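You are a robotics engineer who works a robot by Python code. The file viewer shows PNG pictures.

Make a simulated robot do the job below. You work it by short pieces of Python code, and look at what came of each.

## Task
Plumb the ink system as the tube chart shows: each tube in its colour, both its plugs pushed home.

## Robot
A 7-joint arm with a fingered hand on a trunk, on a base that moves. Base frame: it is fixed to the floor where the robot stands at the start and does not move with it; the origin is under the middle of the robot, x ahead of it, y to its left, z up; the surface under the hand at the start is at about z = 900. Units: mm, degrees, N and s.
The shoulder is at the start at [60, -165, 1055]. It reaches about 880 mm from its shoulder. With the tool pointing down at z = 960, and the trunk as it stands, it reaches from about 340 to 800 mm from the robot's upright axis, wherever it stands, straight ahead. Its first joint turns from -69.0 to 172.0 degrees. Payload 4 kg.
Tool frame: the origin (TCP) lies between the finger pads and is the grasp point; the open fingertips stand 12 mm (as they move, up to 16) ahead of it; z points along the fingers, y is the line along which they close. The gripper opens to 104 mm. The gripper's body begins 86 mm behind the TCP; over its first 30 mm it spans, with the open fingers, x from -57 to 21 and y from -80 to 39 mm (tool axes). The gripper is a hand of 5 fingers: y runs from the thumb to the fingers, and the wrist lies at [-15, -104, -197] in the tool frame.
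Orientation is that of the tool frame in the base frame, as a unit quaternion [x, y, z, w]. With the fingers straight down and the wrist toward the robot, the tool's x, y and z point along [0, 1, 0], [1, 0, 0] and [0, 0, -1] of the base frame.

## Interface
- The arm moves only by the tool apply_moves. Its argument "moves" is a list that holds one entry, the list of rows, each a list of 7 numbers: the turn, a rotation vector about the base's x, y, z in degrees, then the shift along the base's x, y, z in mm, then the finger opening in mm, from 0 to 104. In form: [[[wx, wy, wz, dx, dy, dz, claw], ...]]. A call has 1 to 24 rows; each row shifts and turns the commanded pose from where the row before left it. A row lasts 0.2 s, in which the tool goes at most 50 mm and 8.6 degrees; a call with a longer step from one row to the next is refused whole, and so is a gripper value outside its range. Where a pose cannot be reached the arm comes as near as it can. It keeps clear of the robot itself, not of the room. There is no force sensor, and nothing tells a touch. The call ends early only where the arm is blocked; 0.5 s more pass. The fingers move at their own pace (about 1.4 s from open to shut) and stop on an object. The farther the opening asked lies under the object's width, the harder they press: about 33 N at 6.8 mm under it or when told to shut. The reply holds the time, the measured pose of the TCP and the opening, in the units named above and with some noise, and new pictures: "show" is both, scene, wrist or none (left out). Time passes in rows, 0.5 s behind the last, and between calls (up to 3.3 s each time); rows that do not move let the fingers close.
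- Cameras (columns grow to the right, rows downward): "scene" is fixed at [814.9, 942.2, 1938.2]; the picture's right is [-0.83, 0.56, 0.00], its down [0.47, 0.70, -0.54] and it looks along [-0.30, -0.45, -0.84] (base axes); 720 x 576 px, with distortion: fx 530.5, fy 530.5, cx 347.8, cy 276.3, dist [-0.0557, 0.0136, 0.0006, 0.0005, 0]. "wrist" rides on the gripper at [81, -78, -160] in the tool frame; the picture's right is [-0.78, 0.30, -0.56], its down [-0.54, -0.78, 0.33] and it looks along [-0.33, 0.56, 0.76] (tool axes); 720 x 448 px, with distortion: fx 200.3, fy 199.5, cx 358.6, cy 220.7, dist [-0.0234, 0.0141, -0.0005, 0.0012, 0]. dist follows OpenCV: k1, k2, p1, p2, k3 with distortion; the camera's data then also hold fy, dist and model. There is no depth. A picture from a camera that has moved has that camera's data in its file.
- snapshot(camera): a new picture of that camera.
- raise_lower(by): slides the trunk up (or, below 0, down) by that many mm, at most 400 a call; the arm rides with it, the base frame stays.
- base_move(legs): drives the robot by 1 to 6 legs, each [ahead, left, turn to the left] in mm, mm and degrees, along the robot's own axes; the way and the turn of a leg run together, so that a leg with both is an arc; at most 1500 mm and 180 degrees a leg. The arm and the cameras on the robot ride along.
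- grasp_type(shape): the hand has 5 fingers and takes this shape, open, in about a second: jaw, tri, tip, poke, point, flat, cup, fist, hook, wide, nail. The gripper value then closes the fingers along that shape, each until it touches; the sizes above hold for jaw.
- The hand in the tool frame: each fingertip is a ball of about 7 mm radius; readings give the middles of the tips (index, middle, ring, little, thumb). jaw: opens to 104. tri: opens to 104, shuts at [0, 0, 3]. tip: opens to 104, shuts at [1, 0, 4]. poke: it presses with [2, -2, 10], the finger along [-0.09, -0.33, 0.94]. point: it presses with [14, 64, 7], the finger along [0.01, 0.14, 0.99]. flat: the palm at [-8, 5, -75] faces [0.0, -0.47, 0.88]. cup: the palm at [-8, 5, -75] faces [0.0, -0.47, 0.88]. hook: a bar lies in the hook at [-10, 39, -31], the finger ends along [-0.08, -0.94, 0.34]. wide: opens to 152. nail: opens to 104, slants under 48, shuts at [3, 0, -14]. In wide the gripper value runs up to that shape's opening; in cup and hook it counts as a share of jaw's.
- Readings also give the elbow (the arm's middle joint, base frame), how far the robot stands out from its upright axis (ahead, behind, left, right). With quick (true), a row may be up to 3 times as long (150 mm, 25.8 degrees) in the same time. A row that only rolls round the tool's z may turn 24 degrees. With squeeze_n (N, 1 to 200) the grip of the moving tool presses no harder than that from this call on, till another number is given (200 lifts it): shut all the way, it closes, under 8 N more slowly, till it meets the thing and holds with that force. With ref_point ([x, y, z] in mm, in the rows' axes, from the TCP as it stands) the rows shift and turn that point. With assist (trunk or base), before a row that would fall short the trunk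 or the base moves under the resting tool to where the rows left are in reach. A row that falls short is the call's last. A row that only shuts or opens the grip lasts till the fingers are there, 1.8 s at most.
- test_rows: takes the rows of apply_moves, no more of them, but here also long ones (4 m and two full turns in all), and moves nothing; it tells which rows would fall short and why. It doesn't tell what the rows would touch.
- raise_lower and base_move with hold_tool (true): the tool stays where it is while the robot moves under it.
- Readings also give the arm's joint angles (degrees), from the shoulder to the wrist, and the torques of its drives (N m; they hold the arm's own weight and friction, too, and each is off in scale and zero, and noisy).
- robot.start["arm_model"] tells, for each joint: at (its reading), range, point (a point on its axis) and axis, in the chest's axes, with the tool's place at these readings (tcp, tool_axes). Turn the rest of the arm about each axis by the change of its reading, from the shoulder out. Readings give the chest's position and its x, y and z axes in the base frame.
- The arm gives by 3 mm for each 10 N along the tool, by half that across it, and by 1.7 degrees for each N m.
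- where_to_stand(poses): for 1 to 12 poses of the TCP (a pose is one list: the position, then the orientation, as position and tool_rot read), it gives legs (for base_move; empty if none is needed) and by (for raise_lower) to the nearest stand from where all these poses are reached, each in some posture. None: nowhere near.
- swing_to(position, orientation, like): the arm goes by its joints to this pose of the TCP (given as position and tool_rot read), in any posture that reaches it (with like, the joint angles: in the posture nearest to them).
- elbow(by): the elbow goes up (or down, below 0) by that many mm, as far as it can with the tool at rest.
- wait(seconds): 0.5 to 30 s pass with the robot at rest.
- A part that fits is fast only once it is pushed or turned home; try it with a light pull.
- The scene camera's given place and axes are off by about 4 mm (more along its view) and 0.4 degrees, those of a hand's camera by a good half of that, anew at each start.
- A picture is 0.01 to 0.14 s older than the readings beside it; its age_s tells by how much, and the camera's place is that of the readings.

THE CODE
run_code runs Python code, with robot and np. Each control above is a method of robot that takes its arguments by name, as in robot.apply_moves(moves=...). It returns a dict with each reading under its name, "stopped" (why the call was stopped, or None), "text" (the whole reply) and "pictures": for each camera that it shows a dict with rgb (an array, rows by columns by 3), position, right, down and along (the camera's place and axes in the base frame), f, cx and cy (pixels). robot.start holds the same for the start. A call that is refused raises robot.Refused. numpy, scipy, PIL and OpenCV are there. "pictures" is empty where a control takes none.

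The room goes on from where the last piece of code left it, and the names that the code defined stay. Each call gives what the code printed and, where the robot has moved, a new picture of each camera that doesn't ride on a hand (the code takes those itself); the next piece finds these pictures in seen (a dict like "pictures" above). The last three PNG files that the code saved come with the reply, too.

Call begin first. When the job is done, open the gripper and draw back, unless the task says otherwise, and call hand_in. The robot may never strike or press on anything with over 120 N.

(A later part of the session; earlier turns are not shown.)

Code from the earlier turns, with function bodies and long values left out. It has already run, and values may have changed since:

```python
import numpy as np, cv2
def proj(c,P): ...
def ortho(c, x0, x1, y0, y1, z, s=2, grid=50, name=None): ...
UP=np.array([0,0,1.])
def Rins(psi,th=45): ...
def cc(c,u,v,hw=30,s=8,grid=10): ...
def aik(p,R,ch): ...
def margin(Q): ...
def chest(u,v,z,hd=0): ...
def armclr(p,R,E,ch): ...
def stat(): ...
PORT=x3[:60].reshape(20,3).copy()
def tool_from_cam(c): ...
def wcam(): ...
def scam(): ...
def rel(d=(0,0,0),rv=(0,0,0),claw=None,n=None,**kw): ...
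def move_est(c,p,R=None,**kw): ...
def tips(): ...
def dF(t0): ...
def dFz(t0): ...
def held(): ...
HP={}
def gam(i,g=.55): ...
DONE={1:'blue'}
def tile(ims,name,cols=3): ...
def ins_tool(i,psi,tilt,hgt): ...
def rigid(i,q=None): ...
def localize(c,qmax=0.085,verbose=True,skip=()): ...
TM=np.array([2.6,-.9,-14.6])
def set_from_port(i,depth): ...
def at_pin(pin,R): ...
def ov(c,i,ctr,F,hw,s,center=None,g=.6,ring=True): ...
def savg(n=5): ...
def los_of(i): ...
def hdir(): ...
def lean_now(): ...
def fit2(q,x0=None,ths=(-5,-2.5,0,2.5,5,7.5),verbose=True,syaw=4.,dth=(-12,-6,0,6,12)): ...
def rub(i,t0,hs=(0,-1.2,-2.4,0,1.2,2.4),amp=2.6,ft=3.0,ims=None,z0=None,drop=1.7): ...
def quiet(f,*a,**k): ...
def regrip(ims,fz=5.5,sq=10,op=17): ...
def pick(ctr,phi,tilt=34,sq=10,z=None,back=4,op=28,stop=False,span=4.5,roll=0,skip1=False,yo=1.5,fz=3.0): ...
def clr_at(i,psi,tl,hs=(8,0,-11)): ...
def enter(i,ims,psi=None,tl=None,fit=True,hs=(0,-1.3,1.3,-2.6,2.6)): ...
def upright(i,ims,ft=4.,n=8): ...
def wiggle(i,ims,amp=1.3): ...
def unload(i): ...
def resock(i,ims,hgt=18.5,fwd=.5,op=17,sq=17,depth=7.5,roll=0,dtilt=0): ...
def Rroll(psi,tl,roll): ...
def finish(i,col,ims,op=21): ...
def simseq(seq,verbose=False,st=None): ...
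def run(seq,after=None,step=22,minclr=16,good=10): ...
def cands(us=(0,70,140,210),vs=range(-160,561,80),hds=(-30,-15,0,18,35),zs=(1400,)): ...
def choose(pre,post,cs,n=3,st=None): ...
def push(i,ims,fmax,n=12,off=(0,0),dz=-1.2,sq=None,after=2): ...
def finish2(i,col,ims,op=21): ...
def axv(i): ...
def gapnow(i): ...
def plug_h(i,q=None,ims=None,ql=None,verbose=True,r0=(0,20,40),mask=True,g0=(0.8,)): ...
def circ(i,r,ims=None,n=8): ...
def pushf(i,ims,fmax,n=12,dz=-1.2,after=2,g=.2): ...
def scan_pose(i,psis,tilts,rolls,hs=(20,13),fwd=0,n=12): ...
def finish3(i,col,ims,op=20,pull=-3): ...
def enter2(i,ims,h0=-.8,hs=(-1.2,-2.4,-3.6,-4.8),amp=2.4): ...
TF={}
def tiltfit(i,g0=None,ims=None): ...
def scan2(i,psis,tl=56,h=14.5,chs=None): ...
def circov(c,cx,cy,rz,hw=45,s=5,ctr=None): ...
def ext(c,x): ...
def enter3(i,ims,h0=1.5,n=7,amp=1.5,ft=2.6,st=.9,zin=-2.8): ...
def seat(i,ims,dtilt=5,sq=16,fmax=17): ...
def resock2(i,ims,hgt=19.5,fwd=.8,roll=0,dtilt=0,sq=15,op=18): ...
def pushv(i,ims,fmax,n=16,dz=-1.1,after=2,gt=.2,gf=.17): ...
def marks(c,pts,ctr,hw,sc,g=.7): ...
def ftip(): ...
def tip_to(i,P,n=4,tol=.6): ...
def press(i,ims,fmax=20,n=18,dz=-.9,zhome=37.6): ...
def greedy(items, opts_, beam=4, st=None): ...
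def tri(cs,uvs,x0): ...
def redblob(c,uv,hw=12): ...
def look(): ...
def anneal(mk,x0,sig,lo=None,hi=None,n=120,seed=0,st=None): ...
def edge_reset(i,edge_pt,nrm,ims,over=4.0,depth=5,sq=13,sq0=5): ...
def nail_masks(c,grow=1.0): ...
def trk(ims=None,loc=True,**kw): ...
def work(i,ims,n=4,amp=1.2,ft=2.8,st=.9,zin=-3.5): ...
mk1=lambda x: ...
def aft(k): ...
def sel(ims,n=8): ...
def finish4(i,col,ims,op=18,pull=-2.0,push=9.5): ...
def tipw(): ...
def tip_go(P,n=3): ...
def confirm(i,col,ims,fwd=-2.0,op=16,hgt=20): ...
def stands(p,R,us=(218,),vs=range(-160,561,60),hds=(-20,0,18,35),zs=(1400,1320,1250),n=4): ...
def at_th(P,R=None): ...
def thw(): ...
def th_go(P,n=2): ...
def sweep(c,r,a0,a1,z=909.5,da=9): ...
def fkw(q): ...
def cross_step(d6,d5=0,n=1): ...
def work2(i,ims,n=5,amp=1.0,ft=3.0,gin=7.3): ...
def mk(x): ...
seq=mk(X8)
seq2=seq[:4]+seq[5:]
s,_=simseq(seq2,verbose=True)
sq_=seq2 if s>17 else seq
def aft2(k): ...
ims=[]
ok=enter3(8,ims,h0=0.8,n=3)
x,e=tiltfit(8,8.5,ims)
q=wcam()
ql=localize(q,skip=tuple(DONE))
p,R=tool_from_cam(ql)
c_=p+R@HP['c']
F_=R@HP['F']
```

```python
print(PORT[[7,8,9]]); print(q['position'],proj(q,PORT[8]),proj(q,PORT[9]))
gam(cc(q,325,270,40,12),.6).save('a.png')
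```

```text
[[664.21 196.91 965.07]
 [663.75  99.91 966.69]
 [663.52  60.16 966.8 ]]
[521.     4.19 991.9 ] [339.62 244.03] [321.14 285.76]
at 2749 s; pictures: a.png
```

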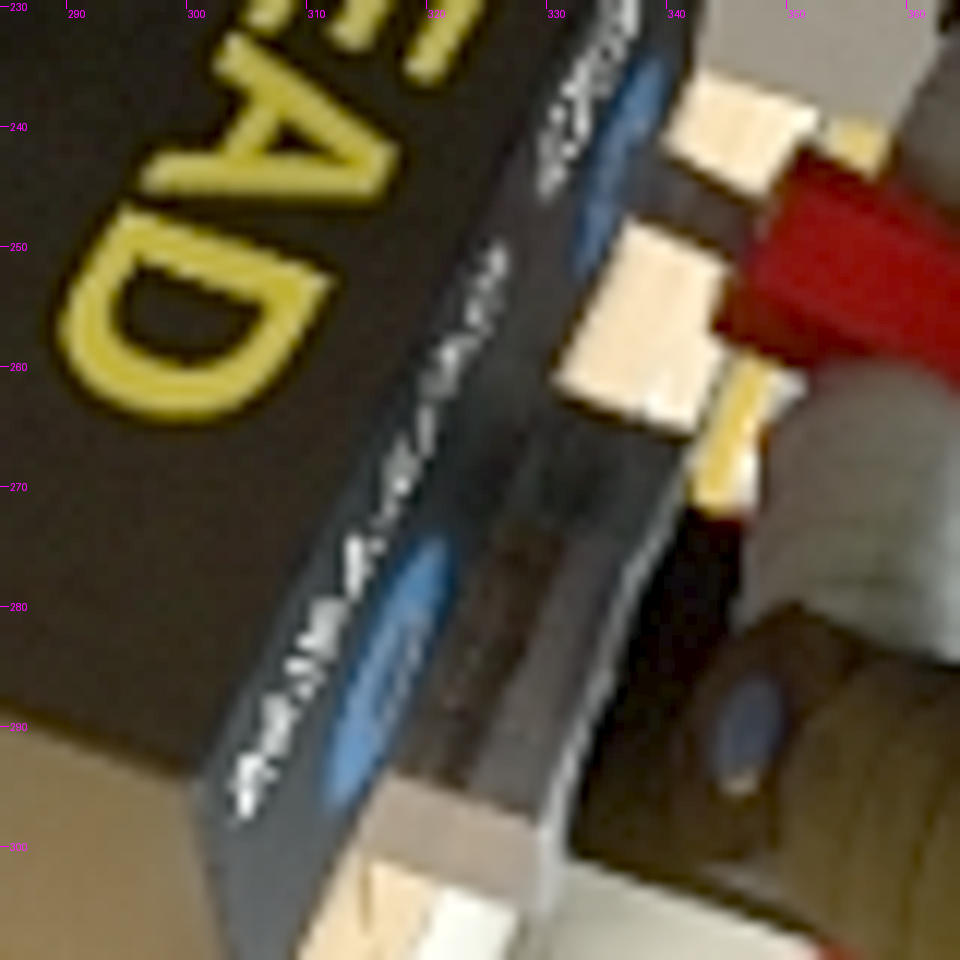

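```python
print(PORT.round(1)); PORT[8,2]=PORT[9,2]=964.7
q=wcam(); ql=localize(q,skip=tuple(DONE)); ims=[]; fit2(ql); print(rigid(8),lean_now()); x,e=tiltfit(8,9.5,ims); print(x.round(1),e)
p,R=tool_from_cam(ql); c_=p+R@HP['c']; F_=R@HP['F']; ims.append(ov(ql,8,c_,F_,22,9,PORT[8]+8*UP,.6)); tile(ims,'pk.png',2)
```

```text
[[666.3 569.7 964.5]
 [666.  494.8 964.4]
 [665.5 429.9 964.6]
 [665.2 389.9 964.6]
 [665.  349.9 964.6]
 [664.8 309.8 964.7]
 [664.6 269.8 964.8]
 [664.2 196.9 965.1]
 [663.8  99.9 966.7]
 [663.5  60.2 966.8]
 [529.6 555.7 940.7]
 [529.4 515.7 940.7]
 [528.9 420.8 940.7]
 [528.7 380.7 940.8]
 [528.3 295.7 941. ]
 [528.1 255.7 941.2]
 [527.9 215.8 941.3]
 [527.7 135.7 942.2]
 [527.5  95.8 942.3]
 [527.4  56.  942.5]]
  no rings [(9, np.float64(0.11))]
  fit2 [(84, -5.0, 118), (81, -2.5, 111), (77, 0.0, 106), (73, 2.5, 105), (69, 5.0, 111), (65, 7.5, 120)]
  grip: along 3.3 shallow 0.4 theta 75.0 yaw 1.7 off flats 10
     tip [27.56 -1.26 -7.25]
[-0.07 -0.98 -1.  ] 15.10885909616749
[ 9.7 -3.   3.9 -0.9 -1.4] 170.25632202783018
at 2749 s; pictures: pk.png
```

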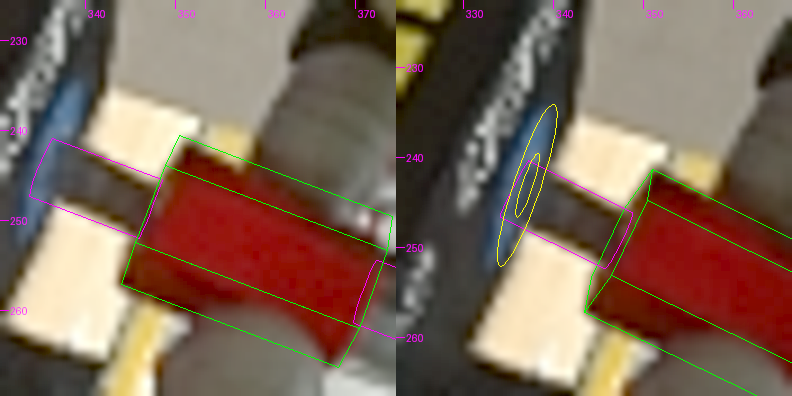

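```python
PORT[17:20,2]=941.0
_localize0=localize; QM={'q':.13}
def localize(c,qmax=None,verbose=True,skip=()): return _localize0(c,qmax or QM['q'],verbose,skip)
ql=localize(wcam(),skip=tuple(DONE)); print(rigid(8))
ims=[]; print(work(8,ims,n=5,ft=3.0,st=.9,amp=1.0)); trk(ims); print(rigid(8),lean_now()); x,e=tiltfit(8,8.5,ims); print(x.round(1),e); tile(ims,'pk.png',4)
```

```text
rings [9] corr [ 0.31  1.47  0.77  0.01 -0.01  0.02] rms 0.24
[-0.22  0.42 -0.41]
  h -1.7 y -0.8 z -1.0 F 3.6 [-0.5  1.3  3.1] (8.2, [4.0, 10.0, -13.7], [3.9, -12.8, -15.2])
  h -1.4 y 1.5 z -0.9 F 4.2 [1.6 2.5 2.5] (8.1, [4.8, 10.3, -14.4], [3.9, -12.8, -15.2])
  h -3.3 y 0.4 z -0.4 F 4.0 [1.7 3.7 1.7] (7.7, [4.8, 10.3, -14.4], [3.9, -12.8, -15.2])
  h -3.4 y 0.4 z -0.3 F 2.5 [ 2.8  4.7 -0.6] (7.7, [4.8, 10.3, -14.4], [3.9, -12.8, -15.2])
  h -4.7 y 4.2 z 1.9 F 6.7 [1.6 9.1 1.8] (8.5, [13.0, 10.3, -13.4], [4.6, -13.6, -15.0])
False
  fit2 [(57, -5.0, 113), (52, -2.5, 115), (47, 0.0, 124), (41, 2.5, 130), (37, 5.0, 141), (31, 7.5, 157)]
  grip: along 6.4 shallow -0.2 theta 53.5 yaw -3.0 off flats 3
     tip [26.17 -3.04  2.53]
[ 4.05  3.06 -1.85] -6.4806779194015505
[ 9.   6.   2.4 65.5  0.3] 99.56089270908667
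at 2757 s; pictures: scene, pk.png
```

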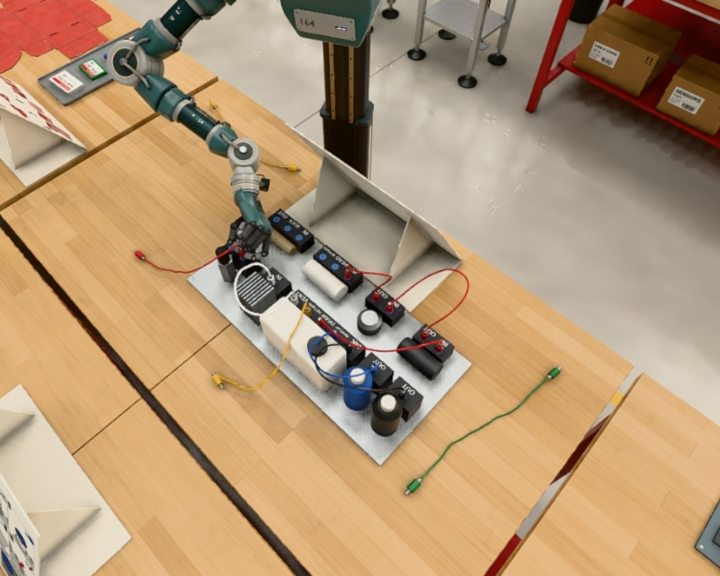

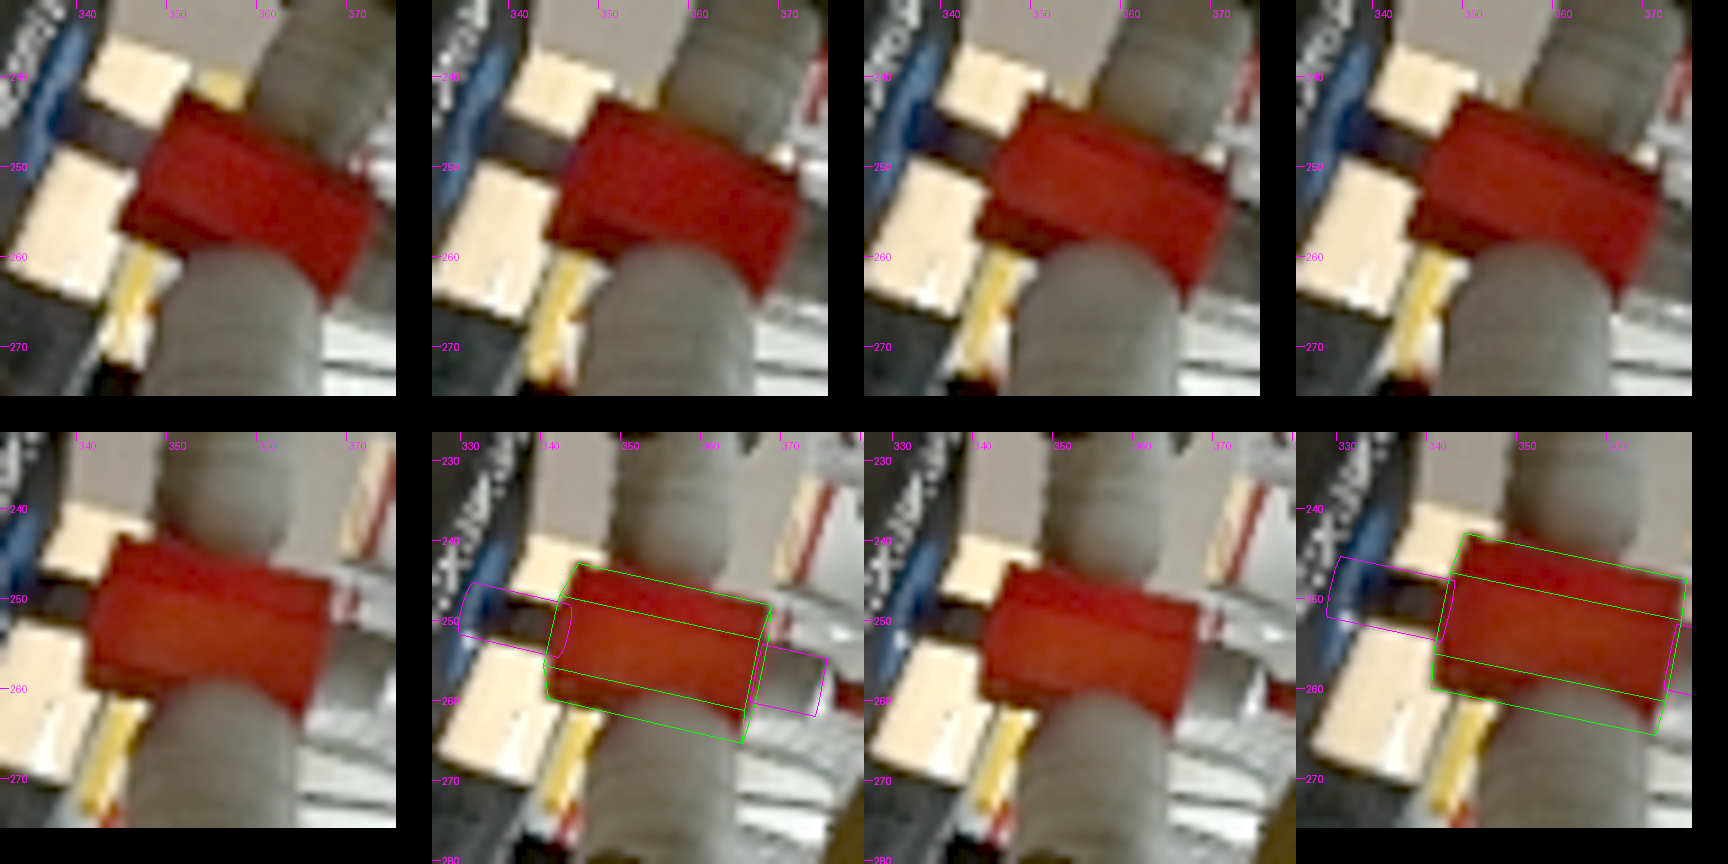

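```python
ims=[]; t0=HP['t0']
for k in range(4):
    F=dF(t0); m=np.clip(F[:2]*.2,-1,1); rel([m[0],m[1],-.2]); rigid(8); x,e=tiltfit(8,ims=ims); print(dF(t0).round(1),round(dFz(t0),1),x.round(1),round(e),tips(),(HP['p']+HP['R']@TM-PORT[8]).round(1))
    if np.abs(dF(t0)[:2]).max()<2.5: break
ims.append(gam(cc(HP['ql'],365,240,66,3),.7)); tile(ims,'pk.png',5)
```

```text
[0.9 7.7 2.8] 6.8 [ 9.   5.5  3.2 64.7  0.1] 99 (8.4, [13.0, 10.3, -13.4], [6.3, -14.4, -13.5]) [ 1.2  4.4 27.2]
[0.3 6.3 4.6] 7.8 [ 9.   5.5  3.5 65.5  0.3] 106 (8.5, [13.0, 10.3, -13.4], [6.3, -14.4, -13.5]) [ 1.3  4.6 27.1]
[0.1 5.5 4.9] 7.6 [ 9.2  6.   2.9 65.8  0.3] 114 (8.5, [13.0, 10.3, -13.4], [4.6, -14.8, -14.3]) [ 1.8  5.2 26.6]
[0.4 4.7 3.3] 5.7 [ 8.9  6.9  4.3 66.2  0.4] 102 (8.5, [13.0, 10.3, -13.4], [4.6, -14.8, -14.3]) [ 1.6  5.6 26.4]
at 2759 s; pictures: scene, pk.png
```

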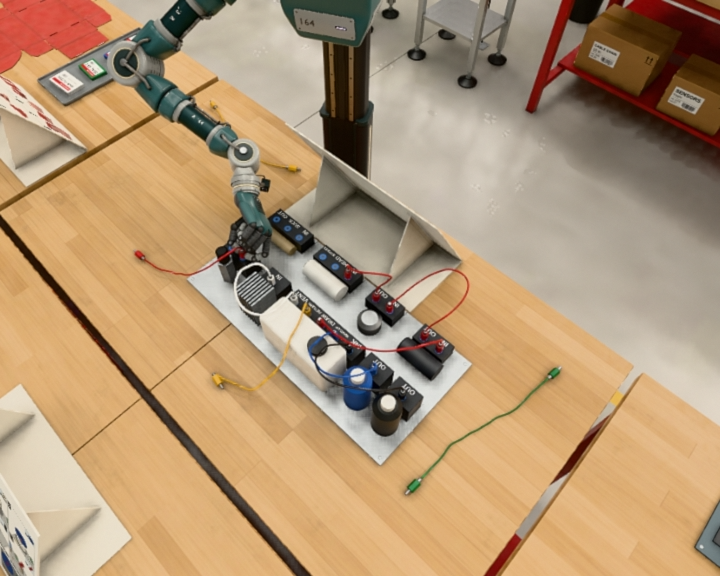

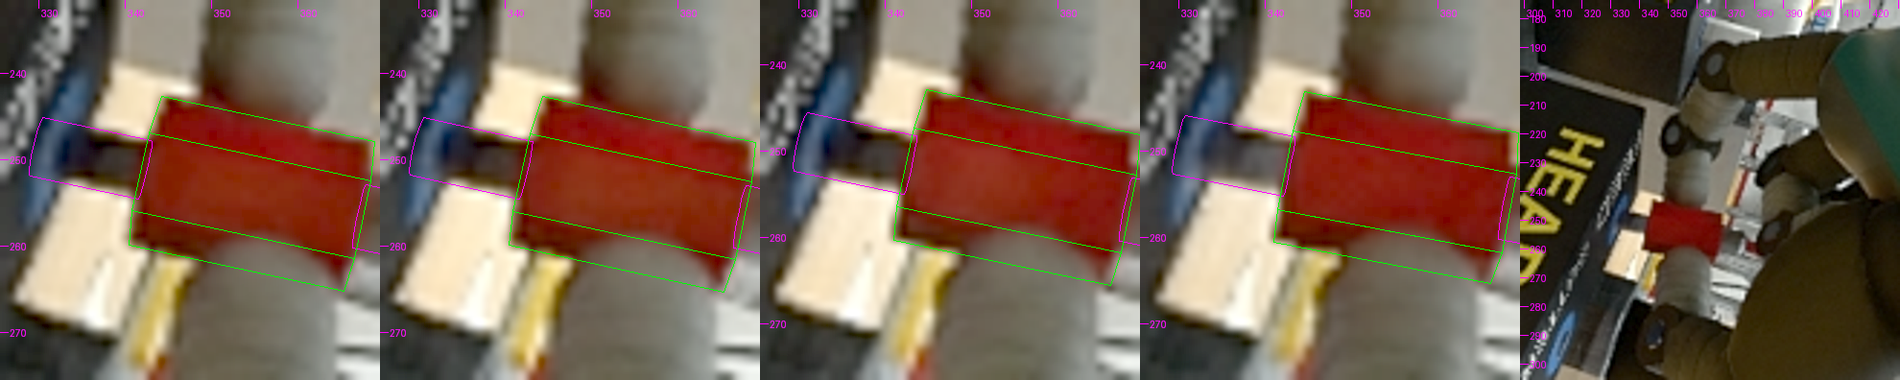

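```python
ims=[]; rel(claw=0,squeeze_n=6,n=3); rigid(8); x,e=tiltfit(8,ims=ims); print(dF(t0).round(1),round(dFz(t0),1),x.round(1),tips())
l=los_of(8); pe=np.cross(UP,l)
for k in range(5):
    m=-np.clip(x[2]*.12,-.8,.8)*l-np.clip(x[1]*.18,-1,1)*pe; rel([m[0],m[1],-.3 if dF(t0)[2]<3.5 else .2]); rigid(8); x,e=tiltfit(8,ims=ims); print(dF(t0).round(1),round(dFz(t0),1),x.round(1),round(e),tips(),(HP['p']+HP['R']@TM-PORT[8]).round(1))
    if abs(x[1])<1.5: break
tile(ims,'pk.png',4)
```

```text
[ 0.5 -0.7 -0.5] -0.7 [10.5  2.3  7.8 59.7  0. ] (9.1, [2.6, 11.1, -13.3], [3.5, -13.7, -15.3])
[ 1.2  1.  -0.7] 0.1 [10.7  1.1  7.4 59.9  0.3] 108 (9.2, [2.6, 11.1, -13.3], [3.5, -13.7, -15.3]) [ 1.7  2.9 24.8]
at 2761 s; pictures: scene, pk.png
```

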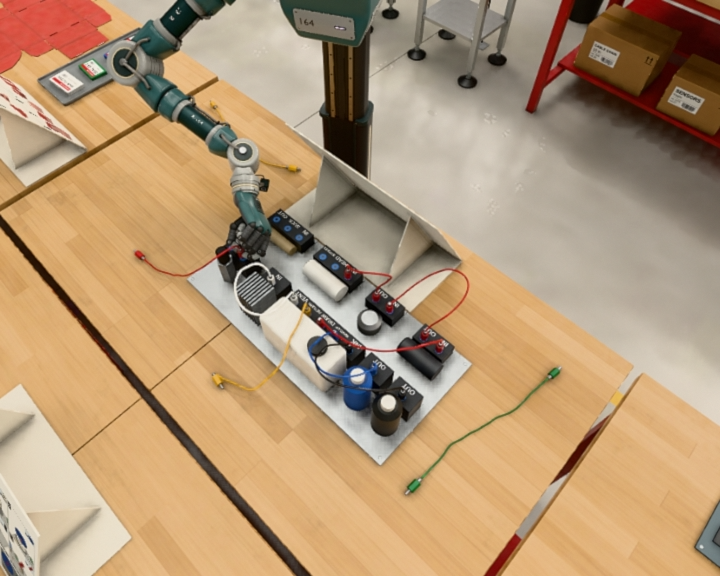

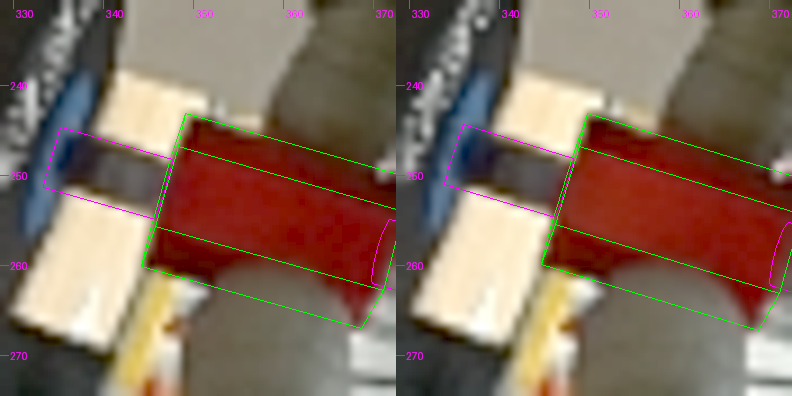

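```python
ims=[]; rel(claw=0,squeeze_n=10,n=1); rel([0,0,-1.2]); rigid(8); tiltfit(8); ok=work2(8,ims,n=6,amp=.8); print(ok,tips())
if ok:
    set_from_port(8,11-TF[8][0]); g=seat(8,ims,dtilt=0,sq=14,fmax=14); print(g,tips())
tile(sel(ims,12),'pk.png',4)
```

```text
z -6.0 F 2.6 [1.7 1.  1.6] [ 9.2  1.6  7.  61.6 -0.1] 8.6
  z -6.3 F 3.3 [1.5 2.5 1.7] [ 8.6  0.   8.3 61.6  0.3] 8.6
  z -6.2 F 2.9 [1.2 0.6 2.3] [ 8.3 -0.5  8.3 60.8 -0.3] 8.4
  z -6.2 F 0.6 [0.8 0.4 0.2] [ 8.1  2.1  7.7 60.6  0.3] 8.7
  z -7.0 F 3.2 [1.8 3.2 1.1] [ 7.8  1.9  7.2 60.5  0.1] 9.2
  z -6.8 F 4.1 [2.1 4.3 1.4] [ 7.7  0.4  7.8 60.5  0.2] 9.3
False (9.3, [2.7, 11.2, -14.1], [4.2, -13.9, -15.1])
at 2772 s; pictures: scene, pk.png
```

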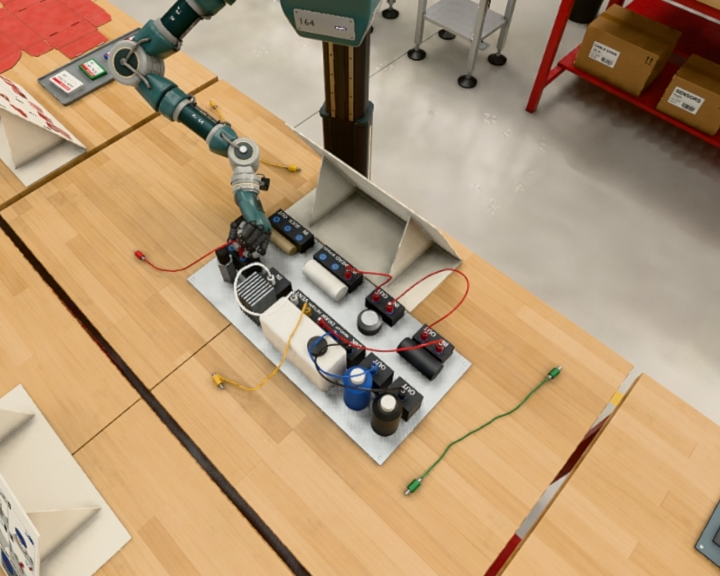

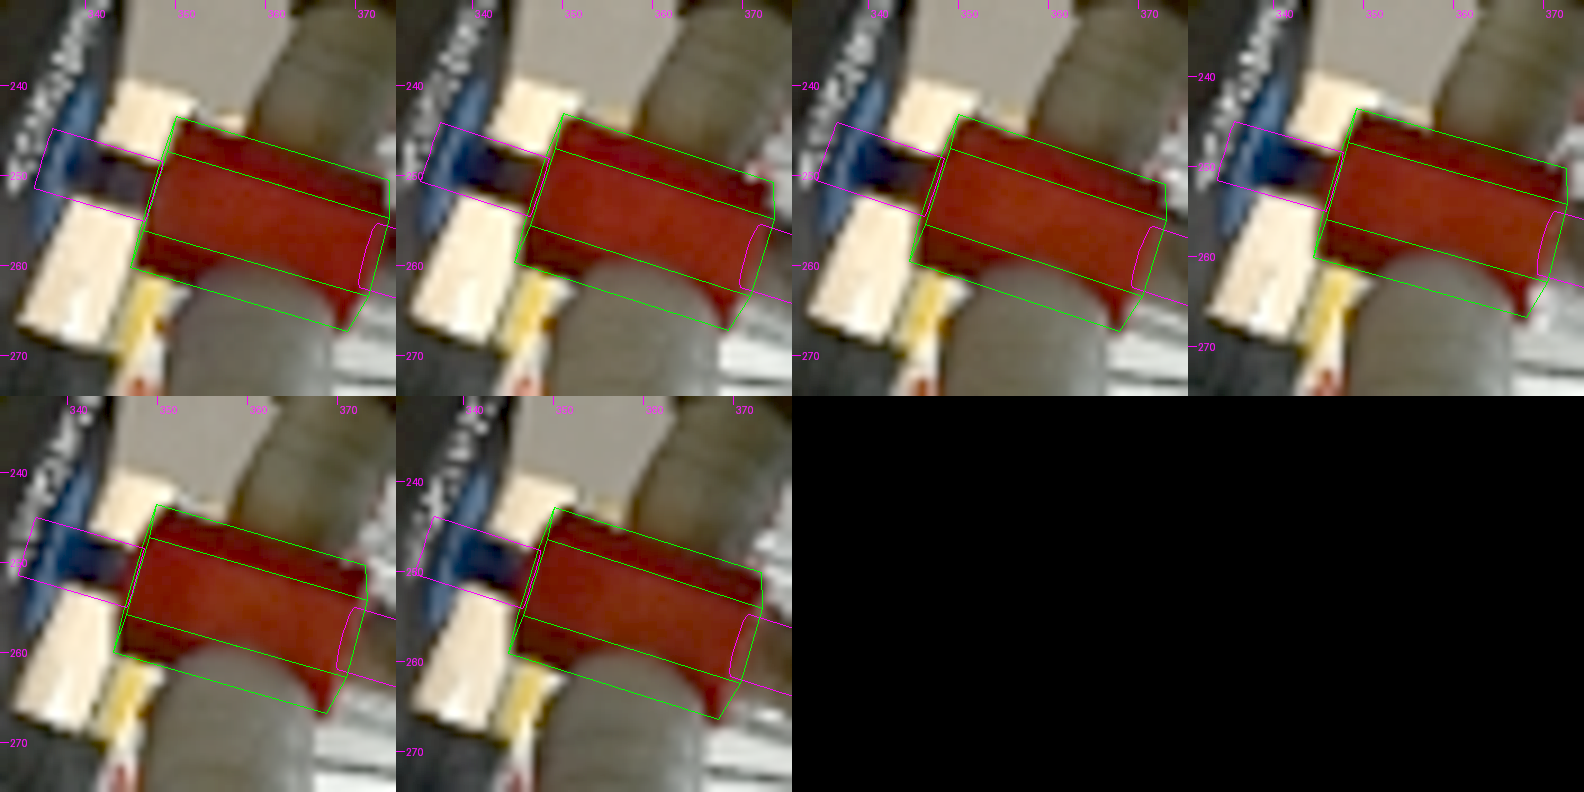

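```python
ims=[]
for k in range(9):
    F=dF(t0); f=dFz(t0); x=TF[8]; m=np.clip(F*.25,-.8,.8)*[1,1,0]-np.clip(x[1]*.1,-.4,.4)*HP['pe']; rel([m[0],m[1],-.9 if f<5.5 else -.4]); rigid(8); x,e=tiltfit(8,ims=ims)
    print(dF(t0).round(1),round(dFz(t0),1),x.round(1),round(e),tips(),(HP['p']+HP['R']@TM-PORT[8]).round(1))
    if x[0]<5.6 or dFz(t0)>7.5: break
tile(sel(ims),'pk.png',4)
```

```text
[0.5 1.8 4.4] 5.5 [ 7.7 -0.7  6.7 59.1  0.3] 114 (9.2, [2.7, 11.2, -14.1], [4.2, -13.9, -15.1]) [-1.9 -0.3 21.8]
[1.3 1.3 5.8] 6.8 [ 7.4  1.1 -1.8 60.2  0.3] 89 (9.2, [2.7, 11.2, -14.1], [2.9, -12.9, -15.3]) [-2.4 -0.  21. ]
[0.3 1.2 3.7] 4.4 [ 6.4  0.9 -1.3 59.6  0.2] 95 (9.2, [2.7, 11.2, -14.1], [2.9, -12.9, -15.3]) [-1.8  0.1 20.1]
[0.  0.6 5.8] 6.1 [ 6.2  0.4 -0.7 59.1 -0.2] 88 (9.3, [2.7, 11.2, -14.1], [2.9, -12.9, -15.3]) [-1.4 -0.2 19.5]
[2.3 2.3 4.2] 6.0 [ 5.9  0.8 -0.4 59.6  0.6] 87 (9.3, [2.7, 11.2, -14.1], [2.9, -12.9, -15.3]) [-1.3  0.9 19.2]
[1.4 1.6 4.4] 5.6 [ 6.1  1.2 -0.3 59.6 -0.1] 97 (9.3, [2.7, 11.2, -14.1], [2.9, -12.9, -15.3]) [-1.7  0.  19.4]
[0.8 0.6 4.7] 5.3 [ 5.7  2.2  1.1 59.7  0.7] 98 (9.3, [3.0, 10.2, -13.3], [2.9, -12.9, -15.3]) [-1.1  1.8 18.8]
[0.1 0.5 7.7] 7.9 [ 5.7  1.8  1.1 60.8 -0.2] 99 (9.4, [3.0, 10.2, -13.3], [2.9, -12.9, -15.3]) [-0.9  0.6 18.7]
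at 2777 s; pictures: scene, pk.png
```

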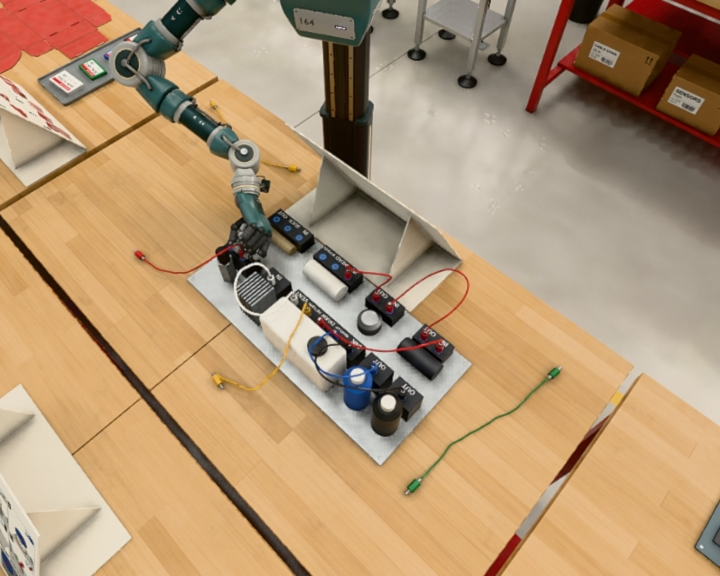

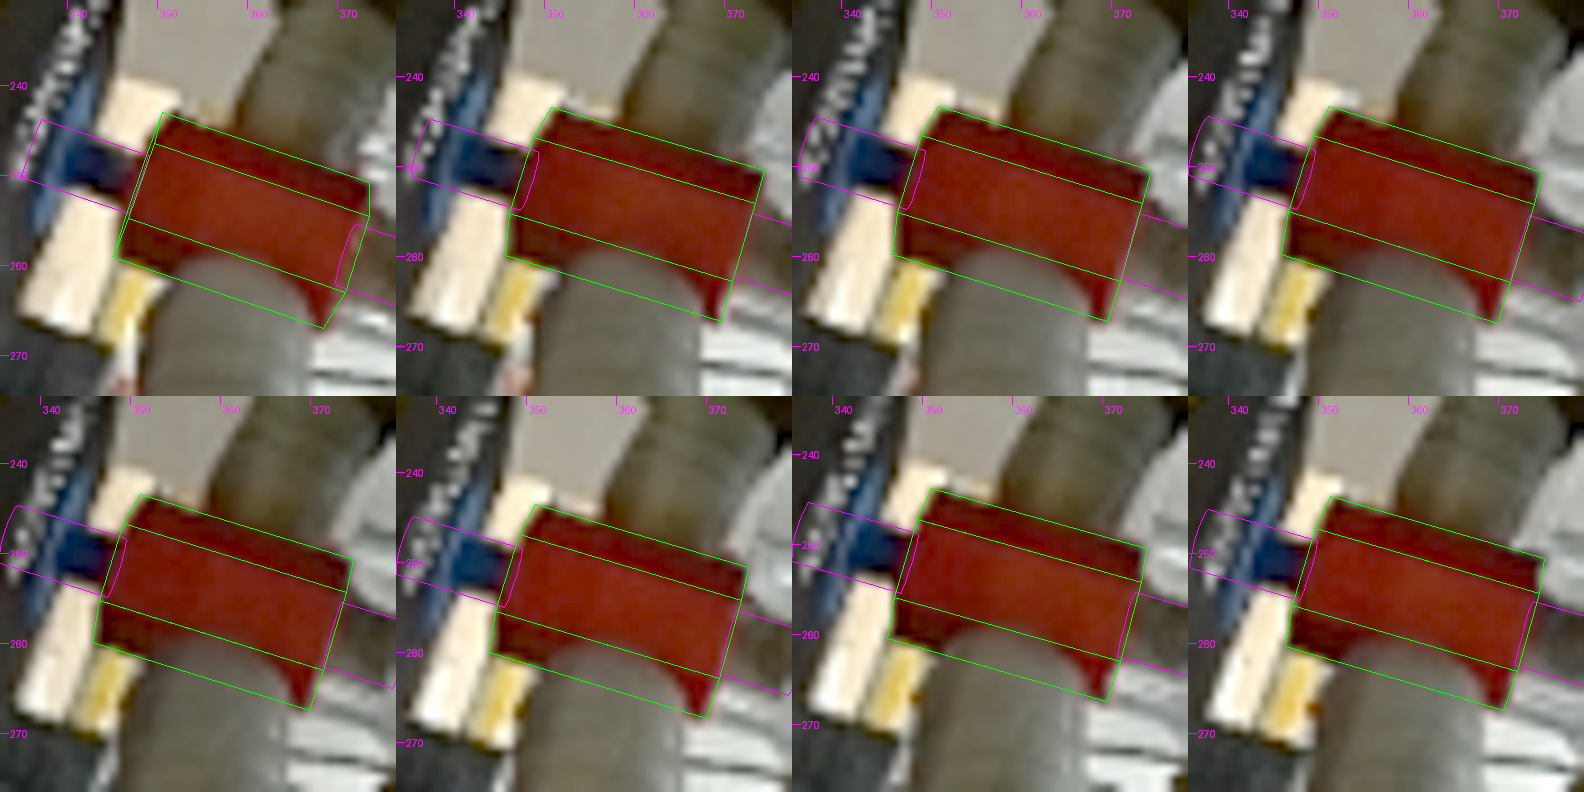

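```python
ims=[]; set_from_port(8,11-TF[8][0]); rel(claw=0,squeeze_n=14,n=1); g=pushv(8,ims,15.5,n=16,after=3); print(g,tips()); tile(sel(ims),'pk.png',4)
```

```text
F 7.4 z -5.5 gap 5.6 tilt 2.7 2.6 e 103 [-1.4 -0.8  8.2] op 8.2 ix 3.0 th 2.3
  F 9.1 z -6.2 gap 5.2 tilt 2.0 2.2 e 98 [0.  0.7 8.8] op 8.2 ix 3.0 th 2.3
  F 10.3 z -7.2 gap 4.4 tilt 2.5 1.3 e 97 [1.  2.7 8.7] op 8.2 ix 3.0 th 2.3
  F 11.5 z -7.2 gap 4.5 tilt 2.3 1.7 e 96 [-0.1  1.2 10.9] op 8.2 ix 3.0 th 2.3
  F 12.8 z -8.1 gap 4.0 tilt 1.0 0.2 e 82 [-0.8  1.1 12.5] op 8.3 ix 3.0 th 2.3
  F 10.2 z -10.2 gap 1.6 tilt 1.0 2.2 e 74 [0.7 3.7 8.2] op 8.2 ix 3.0 th 2.3
  F 10.0 z -11.4 gap 0.3 tilt -0.6 1.2 e 80 [0.4 3.  8.4] op 8.3 ix 3.0 th 2.3
  HOME
  F 11.6 z -11.4 gap 0.4 tilt -0.6 0.7 e 65 [-0.6  2.1 10.7] op 9.1 ix 3.0 th 2.8
  F 13.9 z -11.6 gap 0.4 tilt -0.3 0.3 e 59 [-1.7  0.9 14. ] op 9.4 ix 3.0 th 2.8
  F 15.4 z -12.1 gap -0.1 tilt 0.5 1.6 e 76 [-1.2  0.9 15.4] op 9.4 ix 4.1 th 2.8
-0.06435365279008858 (9.4, [4.1, 9.3, -14.3], [2.8, -12.5, -16.1])
at 2783 s; pictures: scene, pk.png
```

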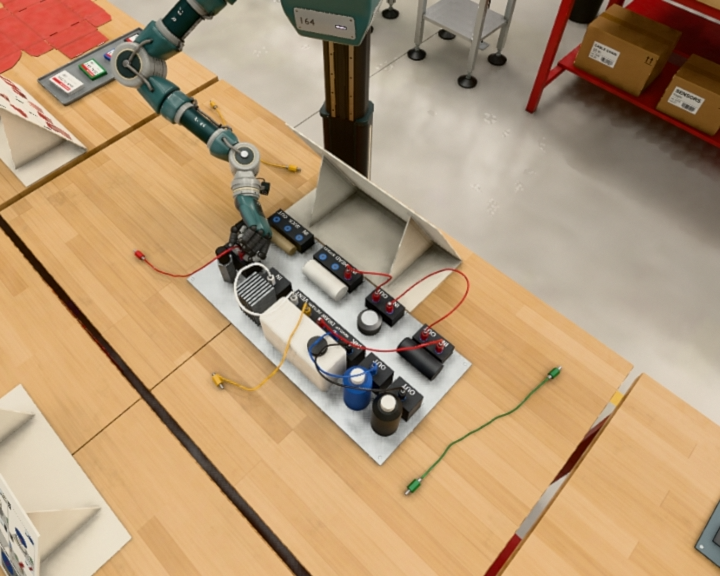

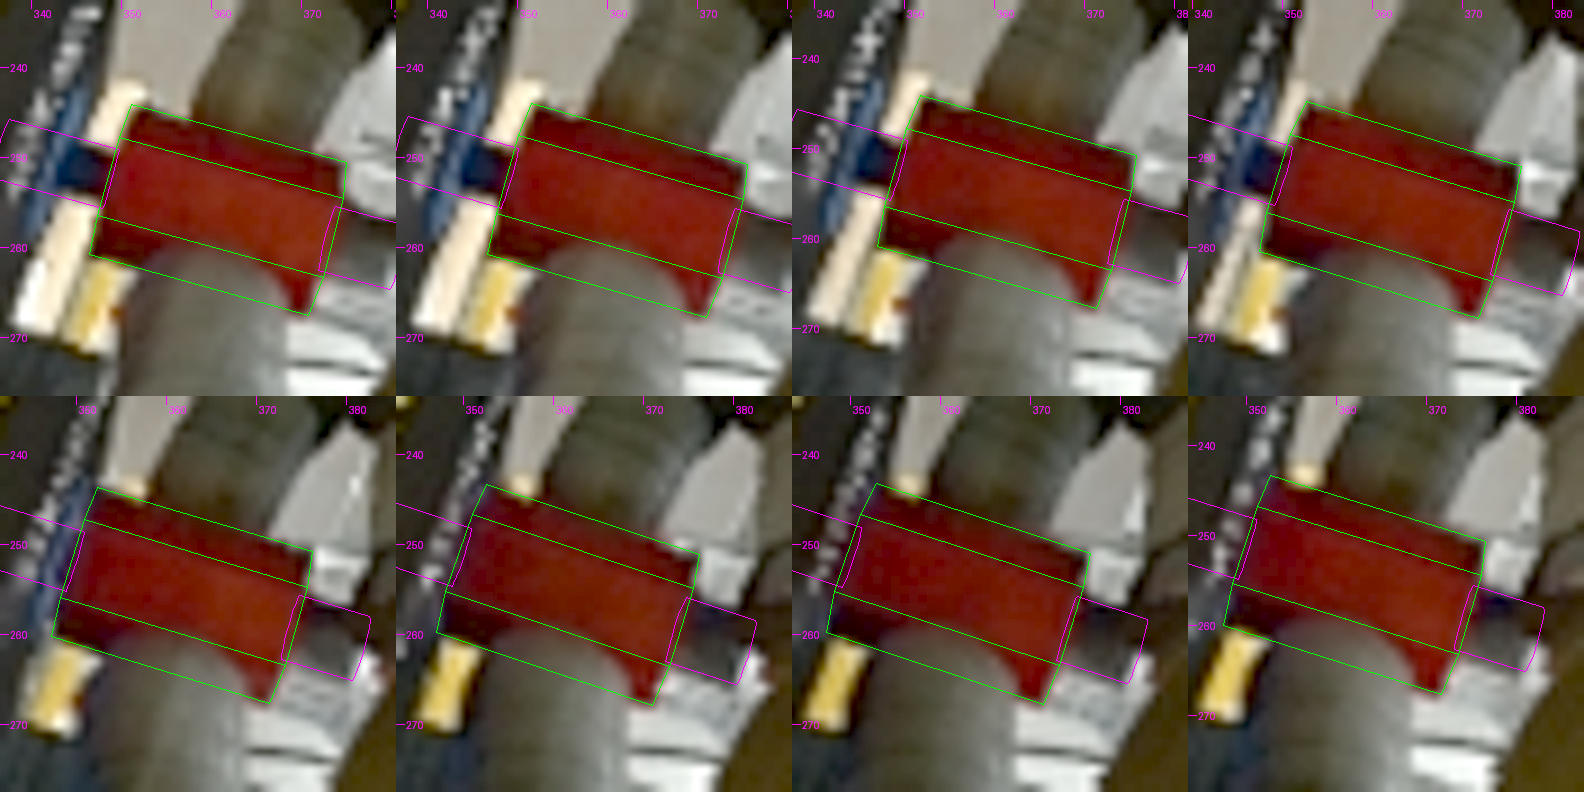

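```python
ims=[]; g=finish4(8,'red',ims,op=18); h=hdir(); rel(-h*12+[0,0,2]); g=plug_h(8,ims=ims); rel(-h*15+[0,0,12]); rel(-h*8+[0,0,25]); rel([0,0,30]); s=savg(5); tile(ims,'pk.png',3); ortho(s,640,900,-240,160,905,s=2.5,grid=20,name='a.png'); stat()
```

```text
pulled [11.4, 6.7, 4.6, 2.6, -2.6] gap -0.1
  pushed [-0.4, 2.1, 4.6, 6.3, 8.8, 9.4, 10.4] gap 0.4
gap 104 [0.7, 3.7, 0.4, -0.3]
gap 117 [0.8, 60.0, 0.4, -0.9]
t 2795.5 tcp [ 643.43   99.82 1044.1 ] q [ 51.  45. -96. 122. -21. -58.  18.] elb [ 579. -323. 1236.] open 18.1 clr [22. 59.] chest [ 184.  -81. 1397.]
at 2795 s; pictures: scene, pk.png, a.png
```

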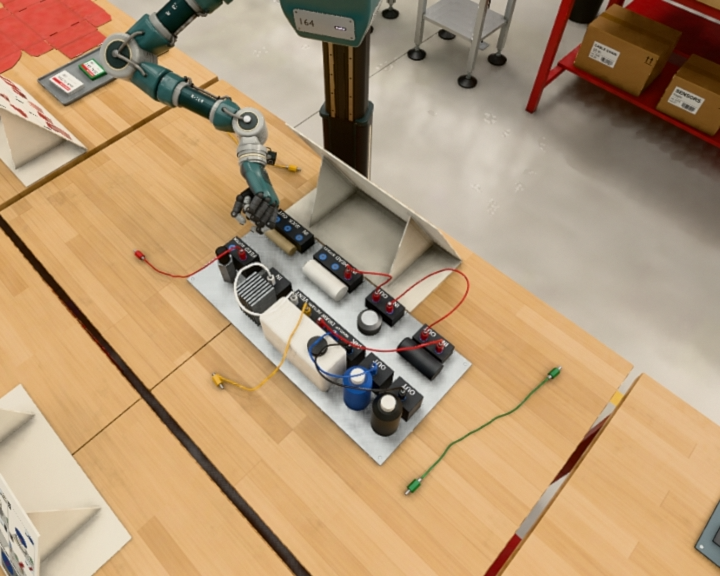

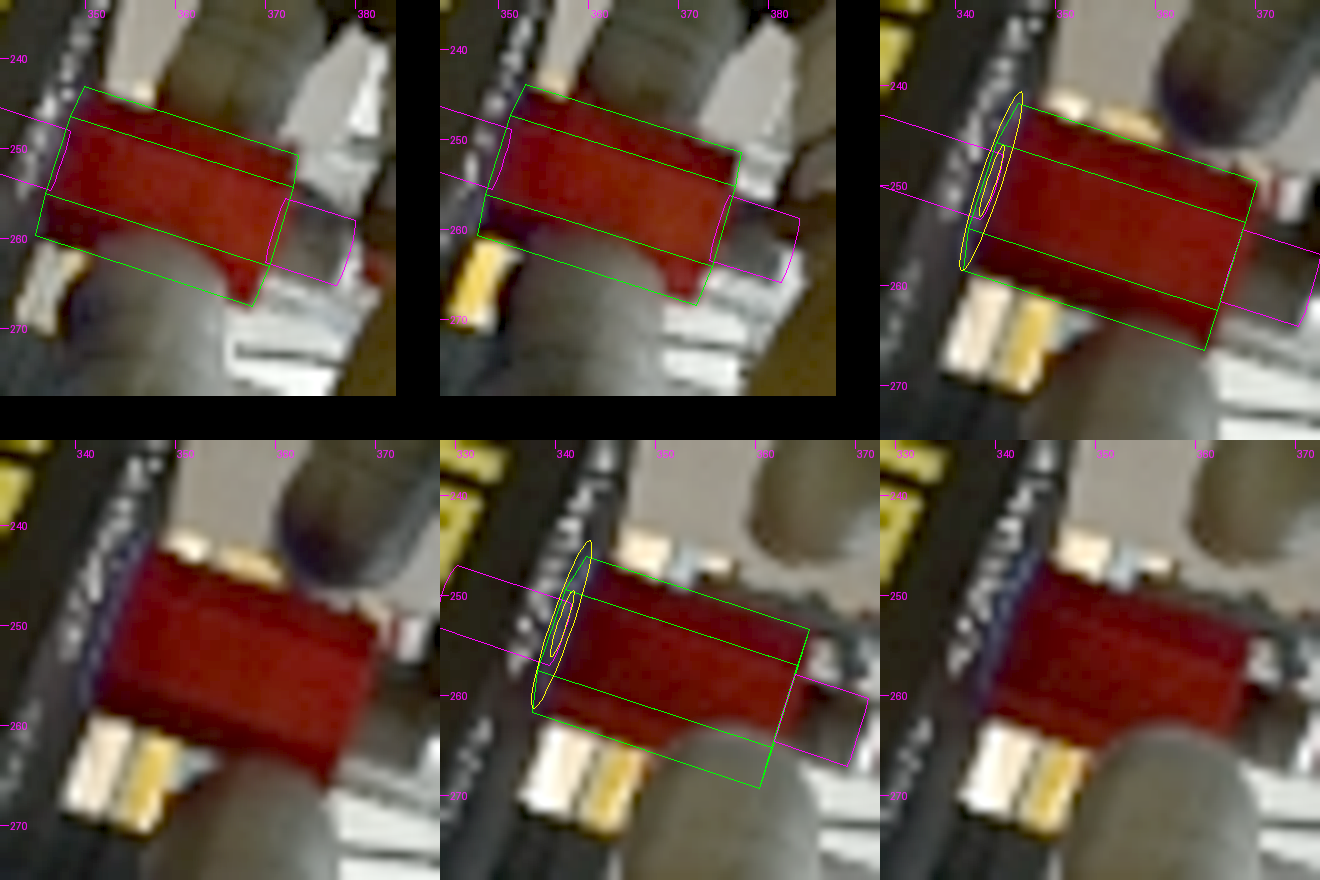

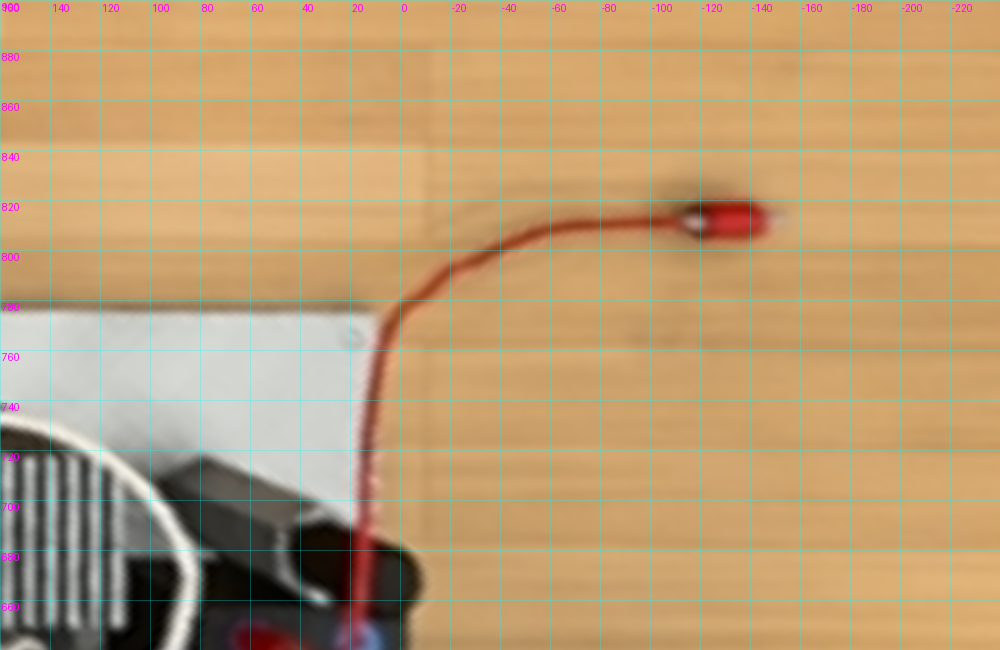

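```python
rel([10,0,10],n=2); q=wcam(); s=savg(5); tile([gam(cc(q,320,270,80,5),.7),cc(s,228,258,40,10)],'pk.png',2)
for ph in (-90,-80): print(ph); o=stands(*at_pin([811,-125,909],Rins(ph,33)),zs=(1400,1340,1290),us=(160,214),hds=(0,18,35),n=4)
```

```text
-90
   s 30 (214, 200, 35, 1340) [ 65.  24. 117.  37.  48.  86.  -9.] clr 74
   s 29 (214, 140, 35, 1340) [ 67.  17. 117.  42.  48.  87.  -6.] clr 75
   s 27 (214, 80, 35, 1340) [ 69.  12. 118.  43.  47.  89.  -1.] clr 77
   s 26 (214, 260, 35, 1340) [ 60.  34. 120.  27.  47.  87.  -9.] clr 71
-80
   s 35 (214, 200, 35, 1340) [ 65.  17. 113.  49.  50.  76. -19.] clr 71
   s 35 (214, 140, 35, 1400) [ 58.  16. 113.  35.  53.  81.  -7.] clr 98
   s 35 (214, 140, 35, 1340) [ 67.  11. 113.  52.  49.  78. -15.] clr 72
   s 34 (214, 260, 35, 1340) [ 60.  24. 110.  43.  55.  77. -22.] clr 65
at 2796 s; pictures: scene, pk.png
```

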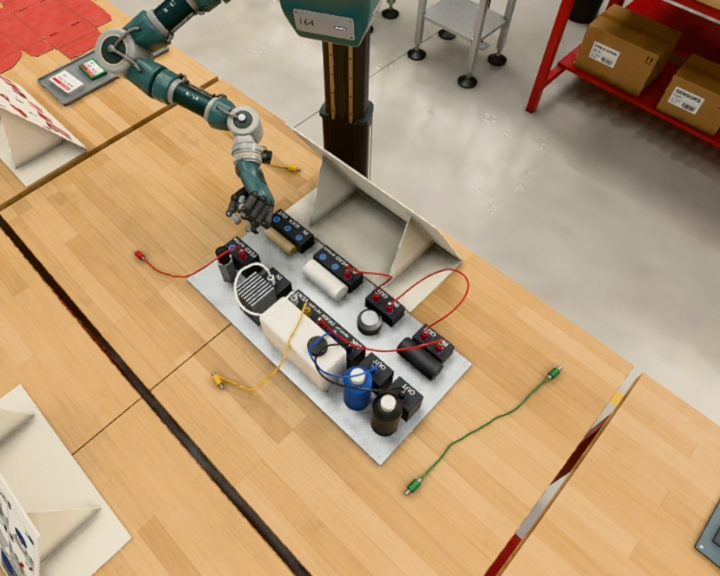

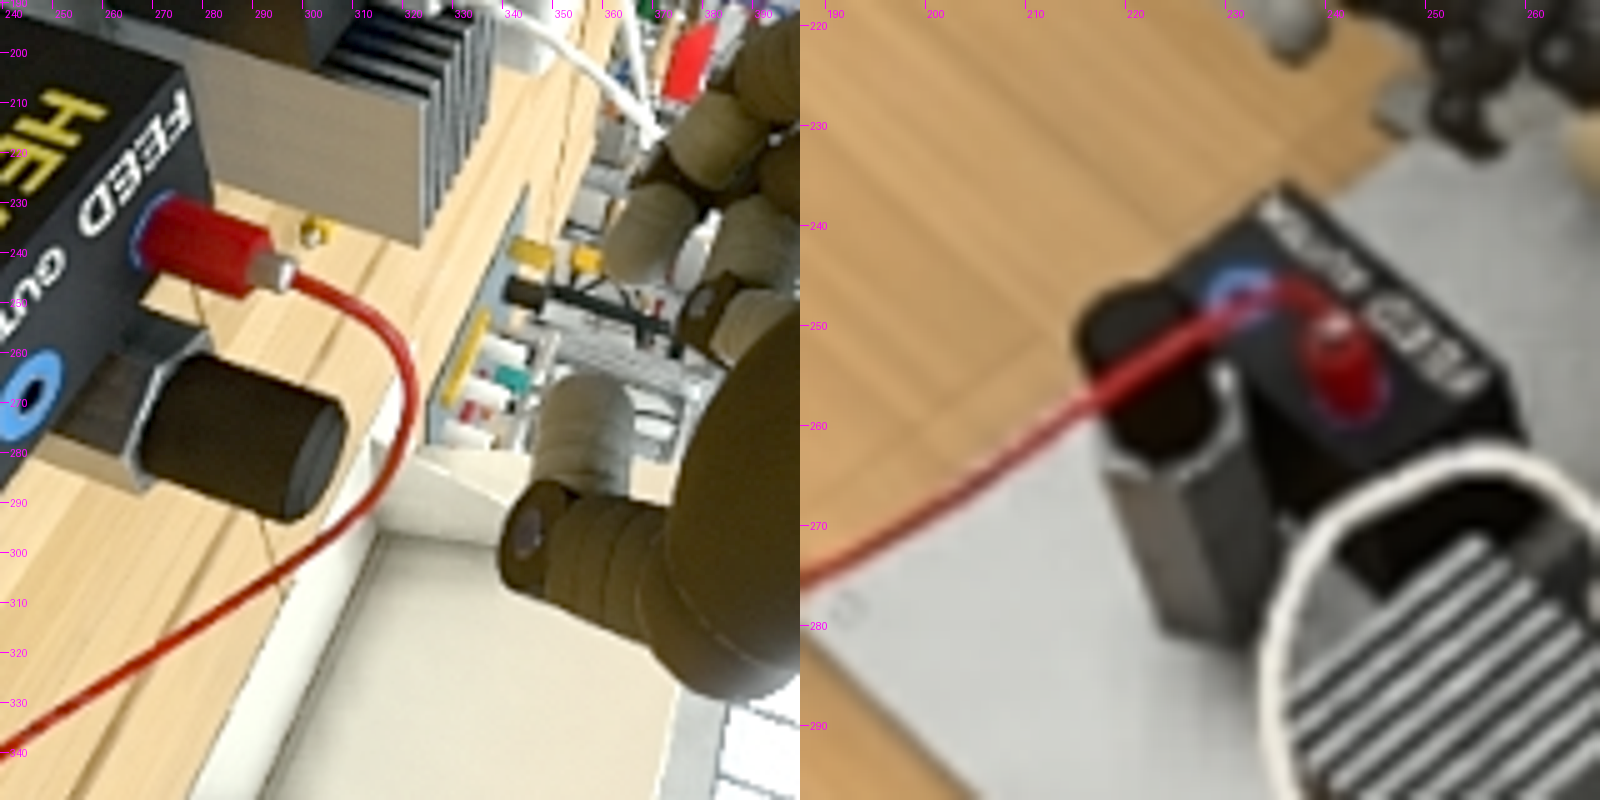

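```python
def stands2(p,R,cond,us=(214,),vs=range(-160,561,40),hds=(0,18,35),zs=(1400,1340,1290),n=4):
    o=[]
    for u in us:
        for v in vs:
            for hd in hds:
                for z in zs:
                    ch=chest(u,v,z,hd); Q,E=aik(p,R,ch)
                    if not len(Q): continue
                    k=cond(Q)
                    if not k.any(): continue
                    Q,E=Q[k],E[k]; m=margin(Q); c=armclr(np.array(p,float),R,E,ch); sc=np.minimum(m,c/2)+.01*m+.01*c; j=np.argmax(sc); o.append((sc[j],u,v,hd,z,Q[j],c[j]))
    o.sort(key=lambda t:-t[0])
    for s,u,v,hd,z,Q,c in o[:n]: print('   s %.0f'%s,(u,v,hd,z),Q.round(),'clr',round(c))
    return o
POS=lambda Q:(Q[:,2]<0)&(Q[:,5]>0); NEG=lambda Q:(Q[:,2]<20)&(Q[:,5]<0)
for ph in (-90,-78): print(ph); o=stands2(*at_pin([811,-125,909],Rins(ph,33)),POS,n=4)
```

```text
-90
   s 23 (214, 240, 35, 1340) [  62.   57. -119.   31.  -75.   93.   18.] clr 86
   s 22 (214, 160, 35, 1340) [  70.   54. -126.   41.  -70.   94.   29.] clr 93
   s 22 (214, 200, 35, 1340) [  65.   56. -119.   37.  -75.   94.   25.] clr 90
   s 21 (214, 320, 35, 1290) [  64.   64. -118.   28.  -79.   94.    9.] clr 45
-78
   s 31 (214, 320, 35, 1340) [  57.   64. -112.   35.  -87.   85.    8.] clr 87
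   s 30 (214, 200, 35, 1400) [  57.   51. -118.   34.  -80.   85.   19.] clr 105
   s 29 (214, 280, 35, 1340) [  61.   65. -114.   43.  -88.   87.   15.] clr 91
   s 29 (214, 160, 35, 1400) [  59.   50. -117.   37.  -82.   88.   24.] clr 105
at 2796 s; pictures: none, as the robot has not moved
```

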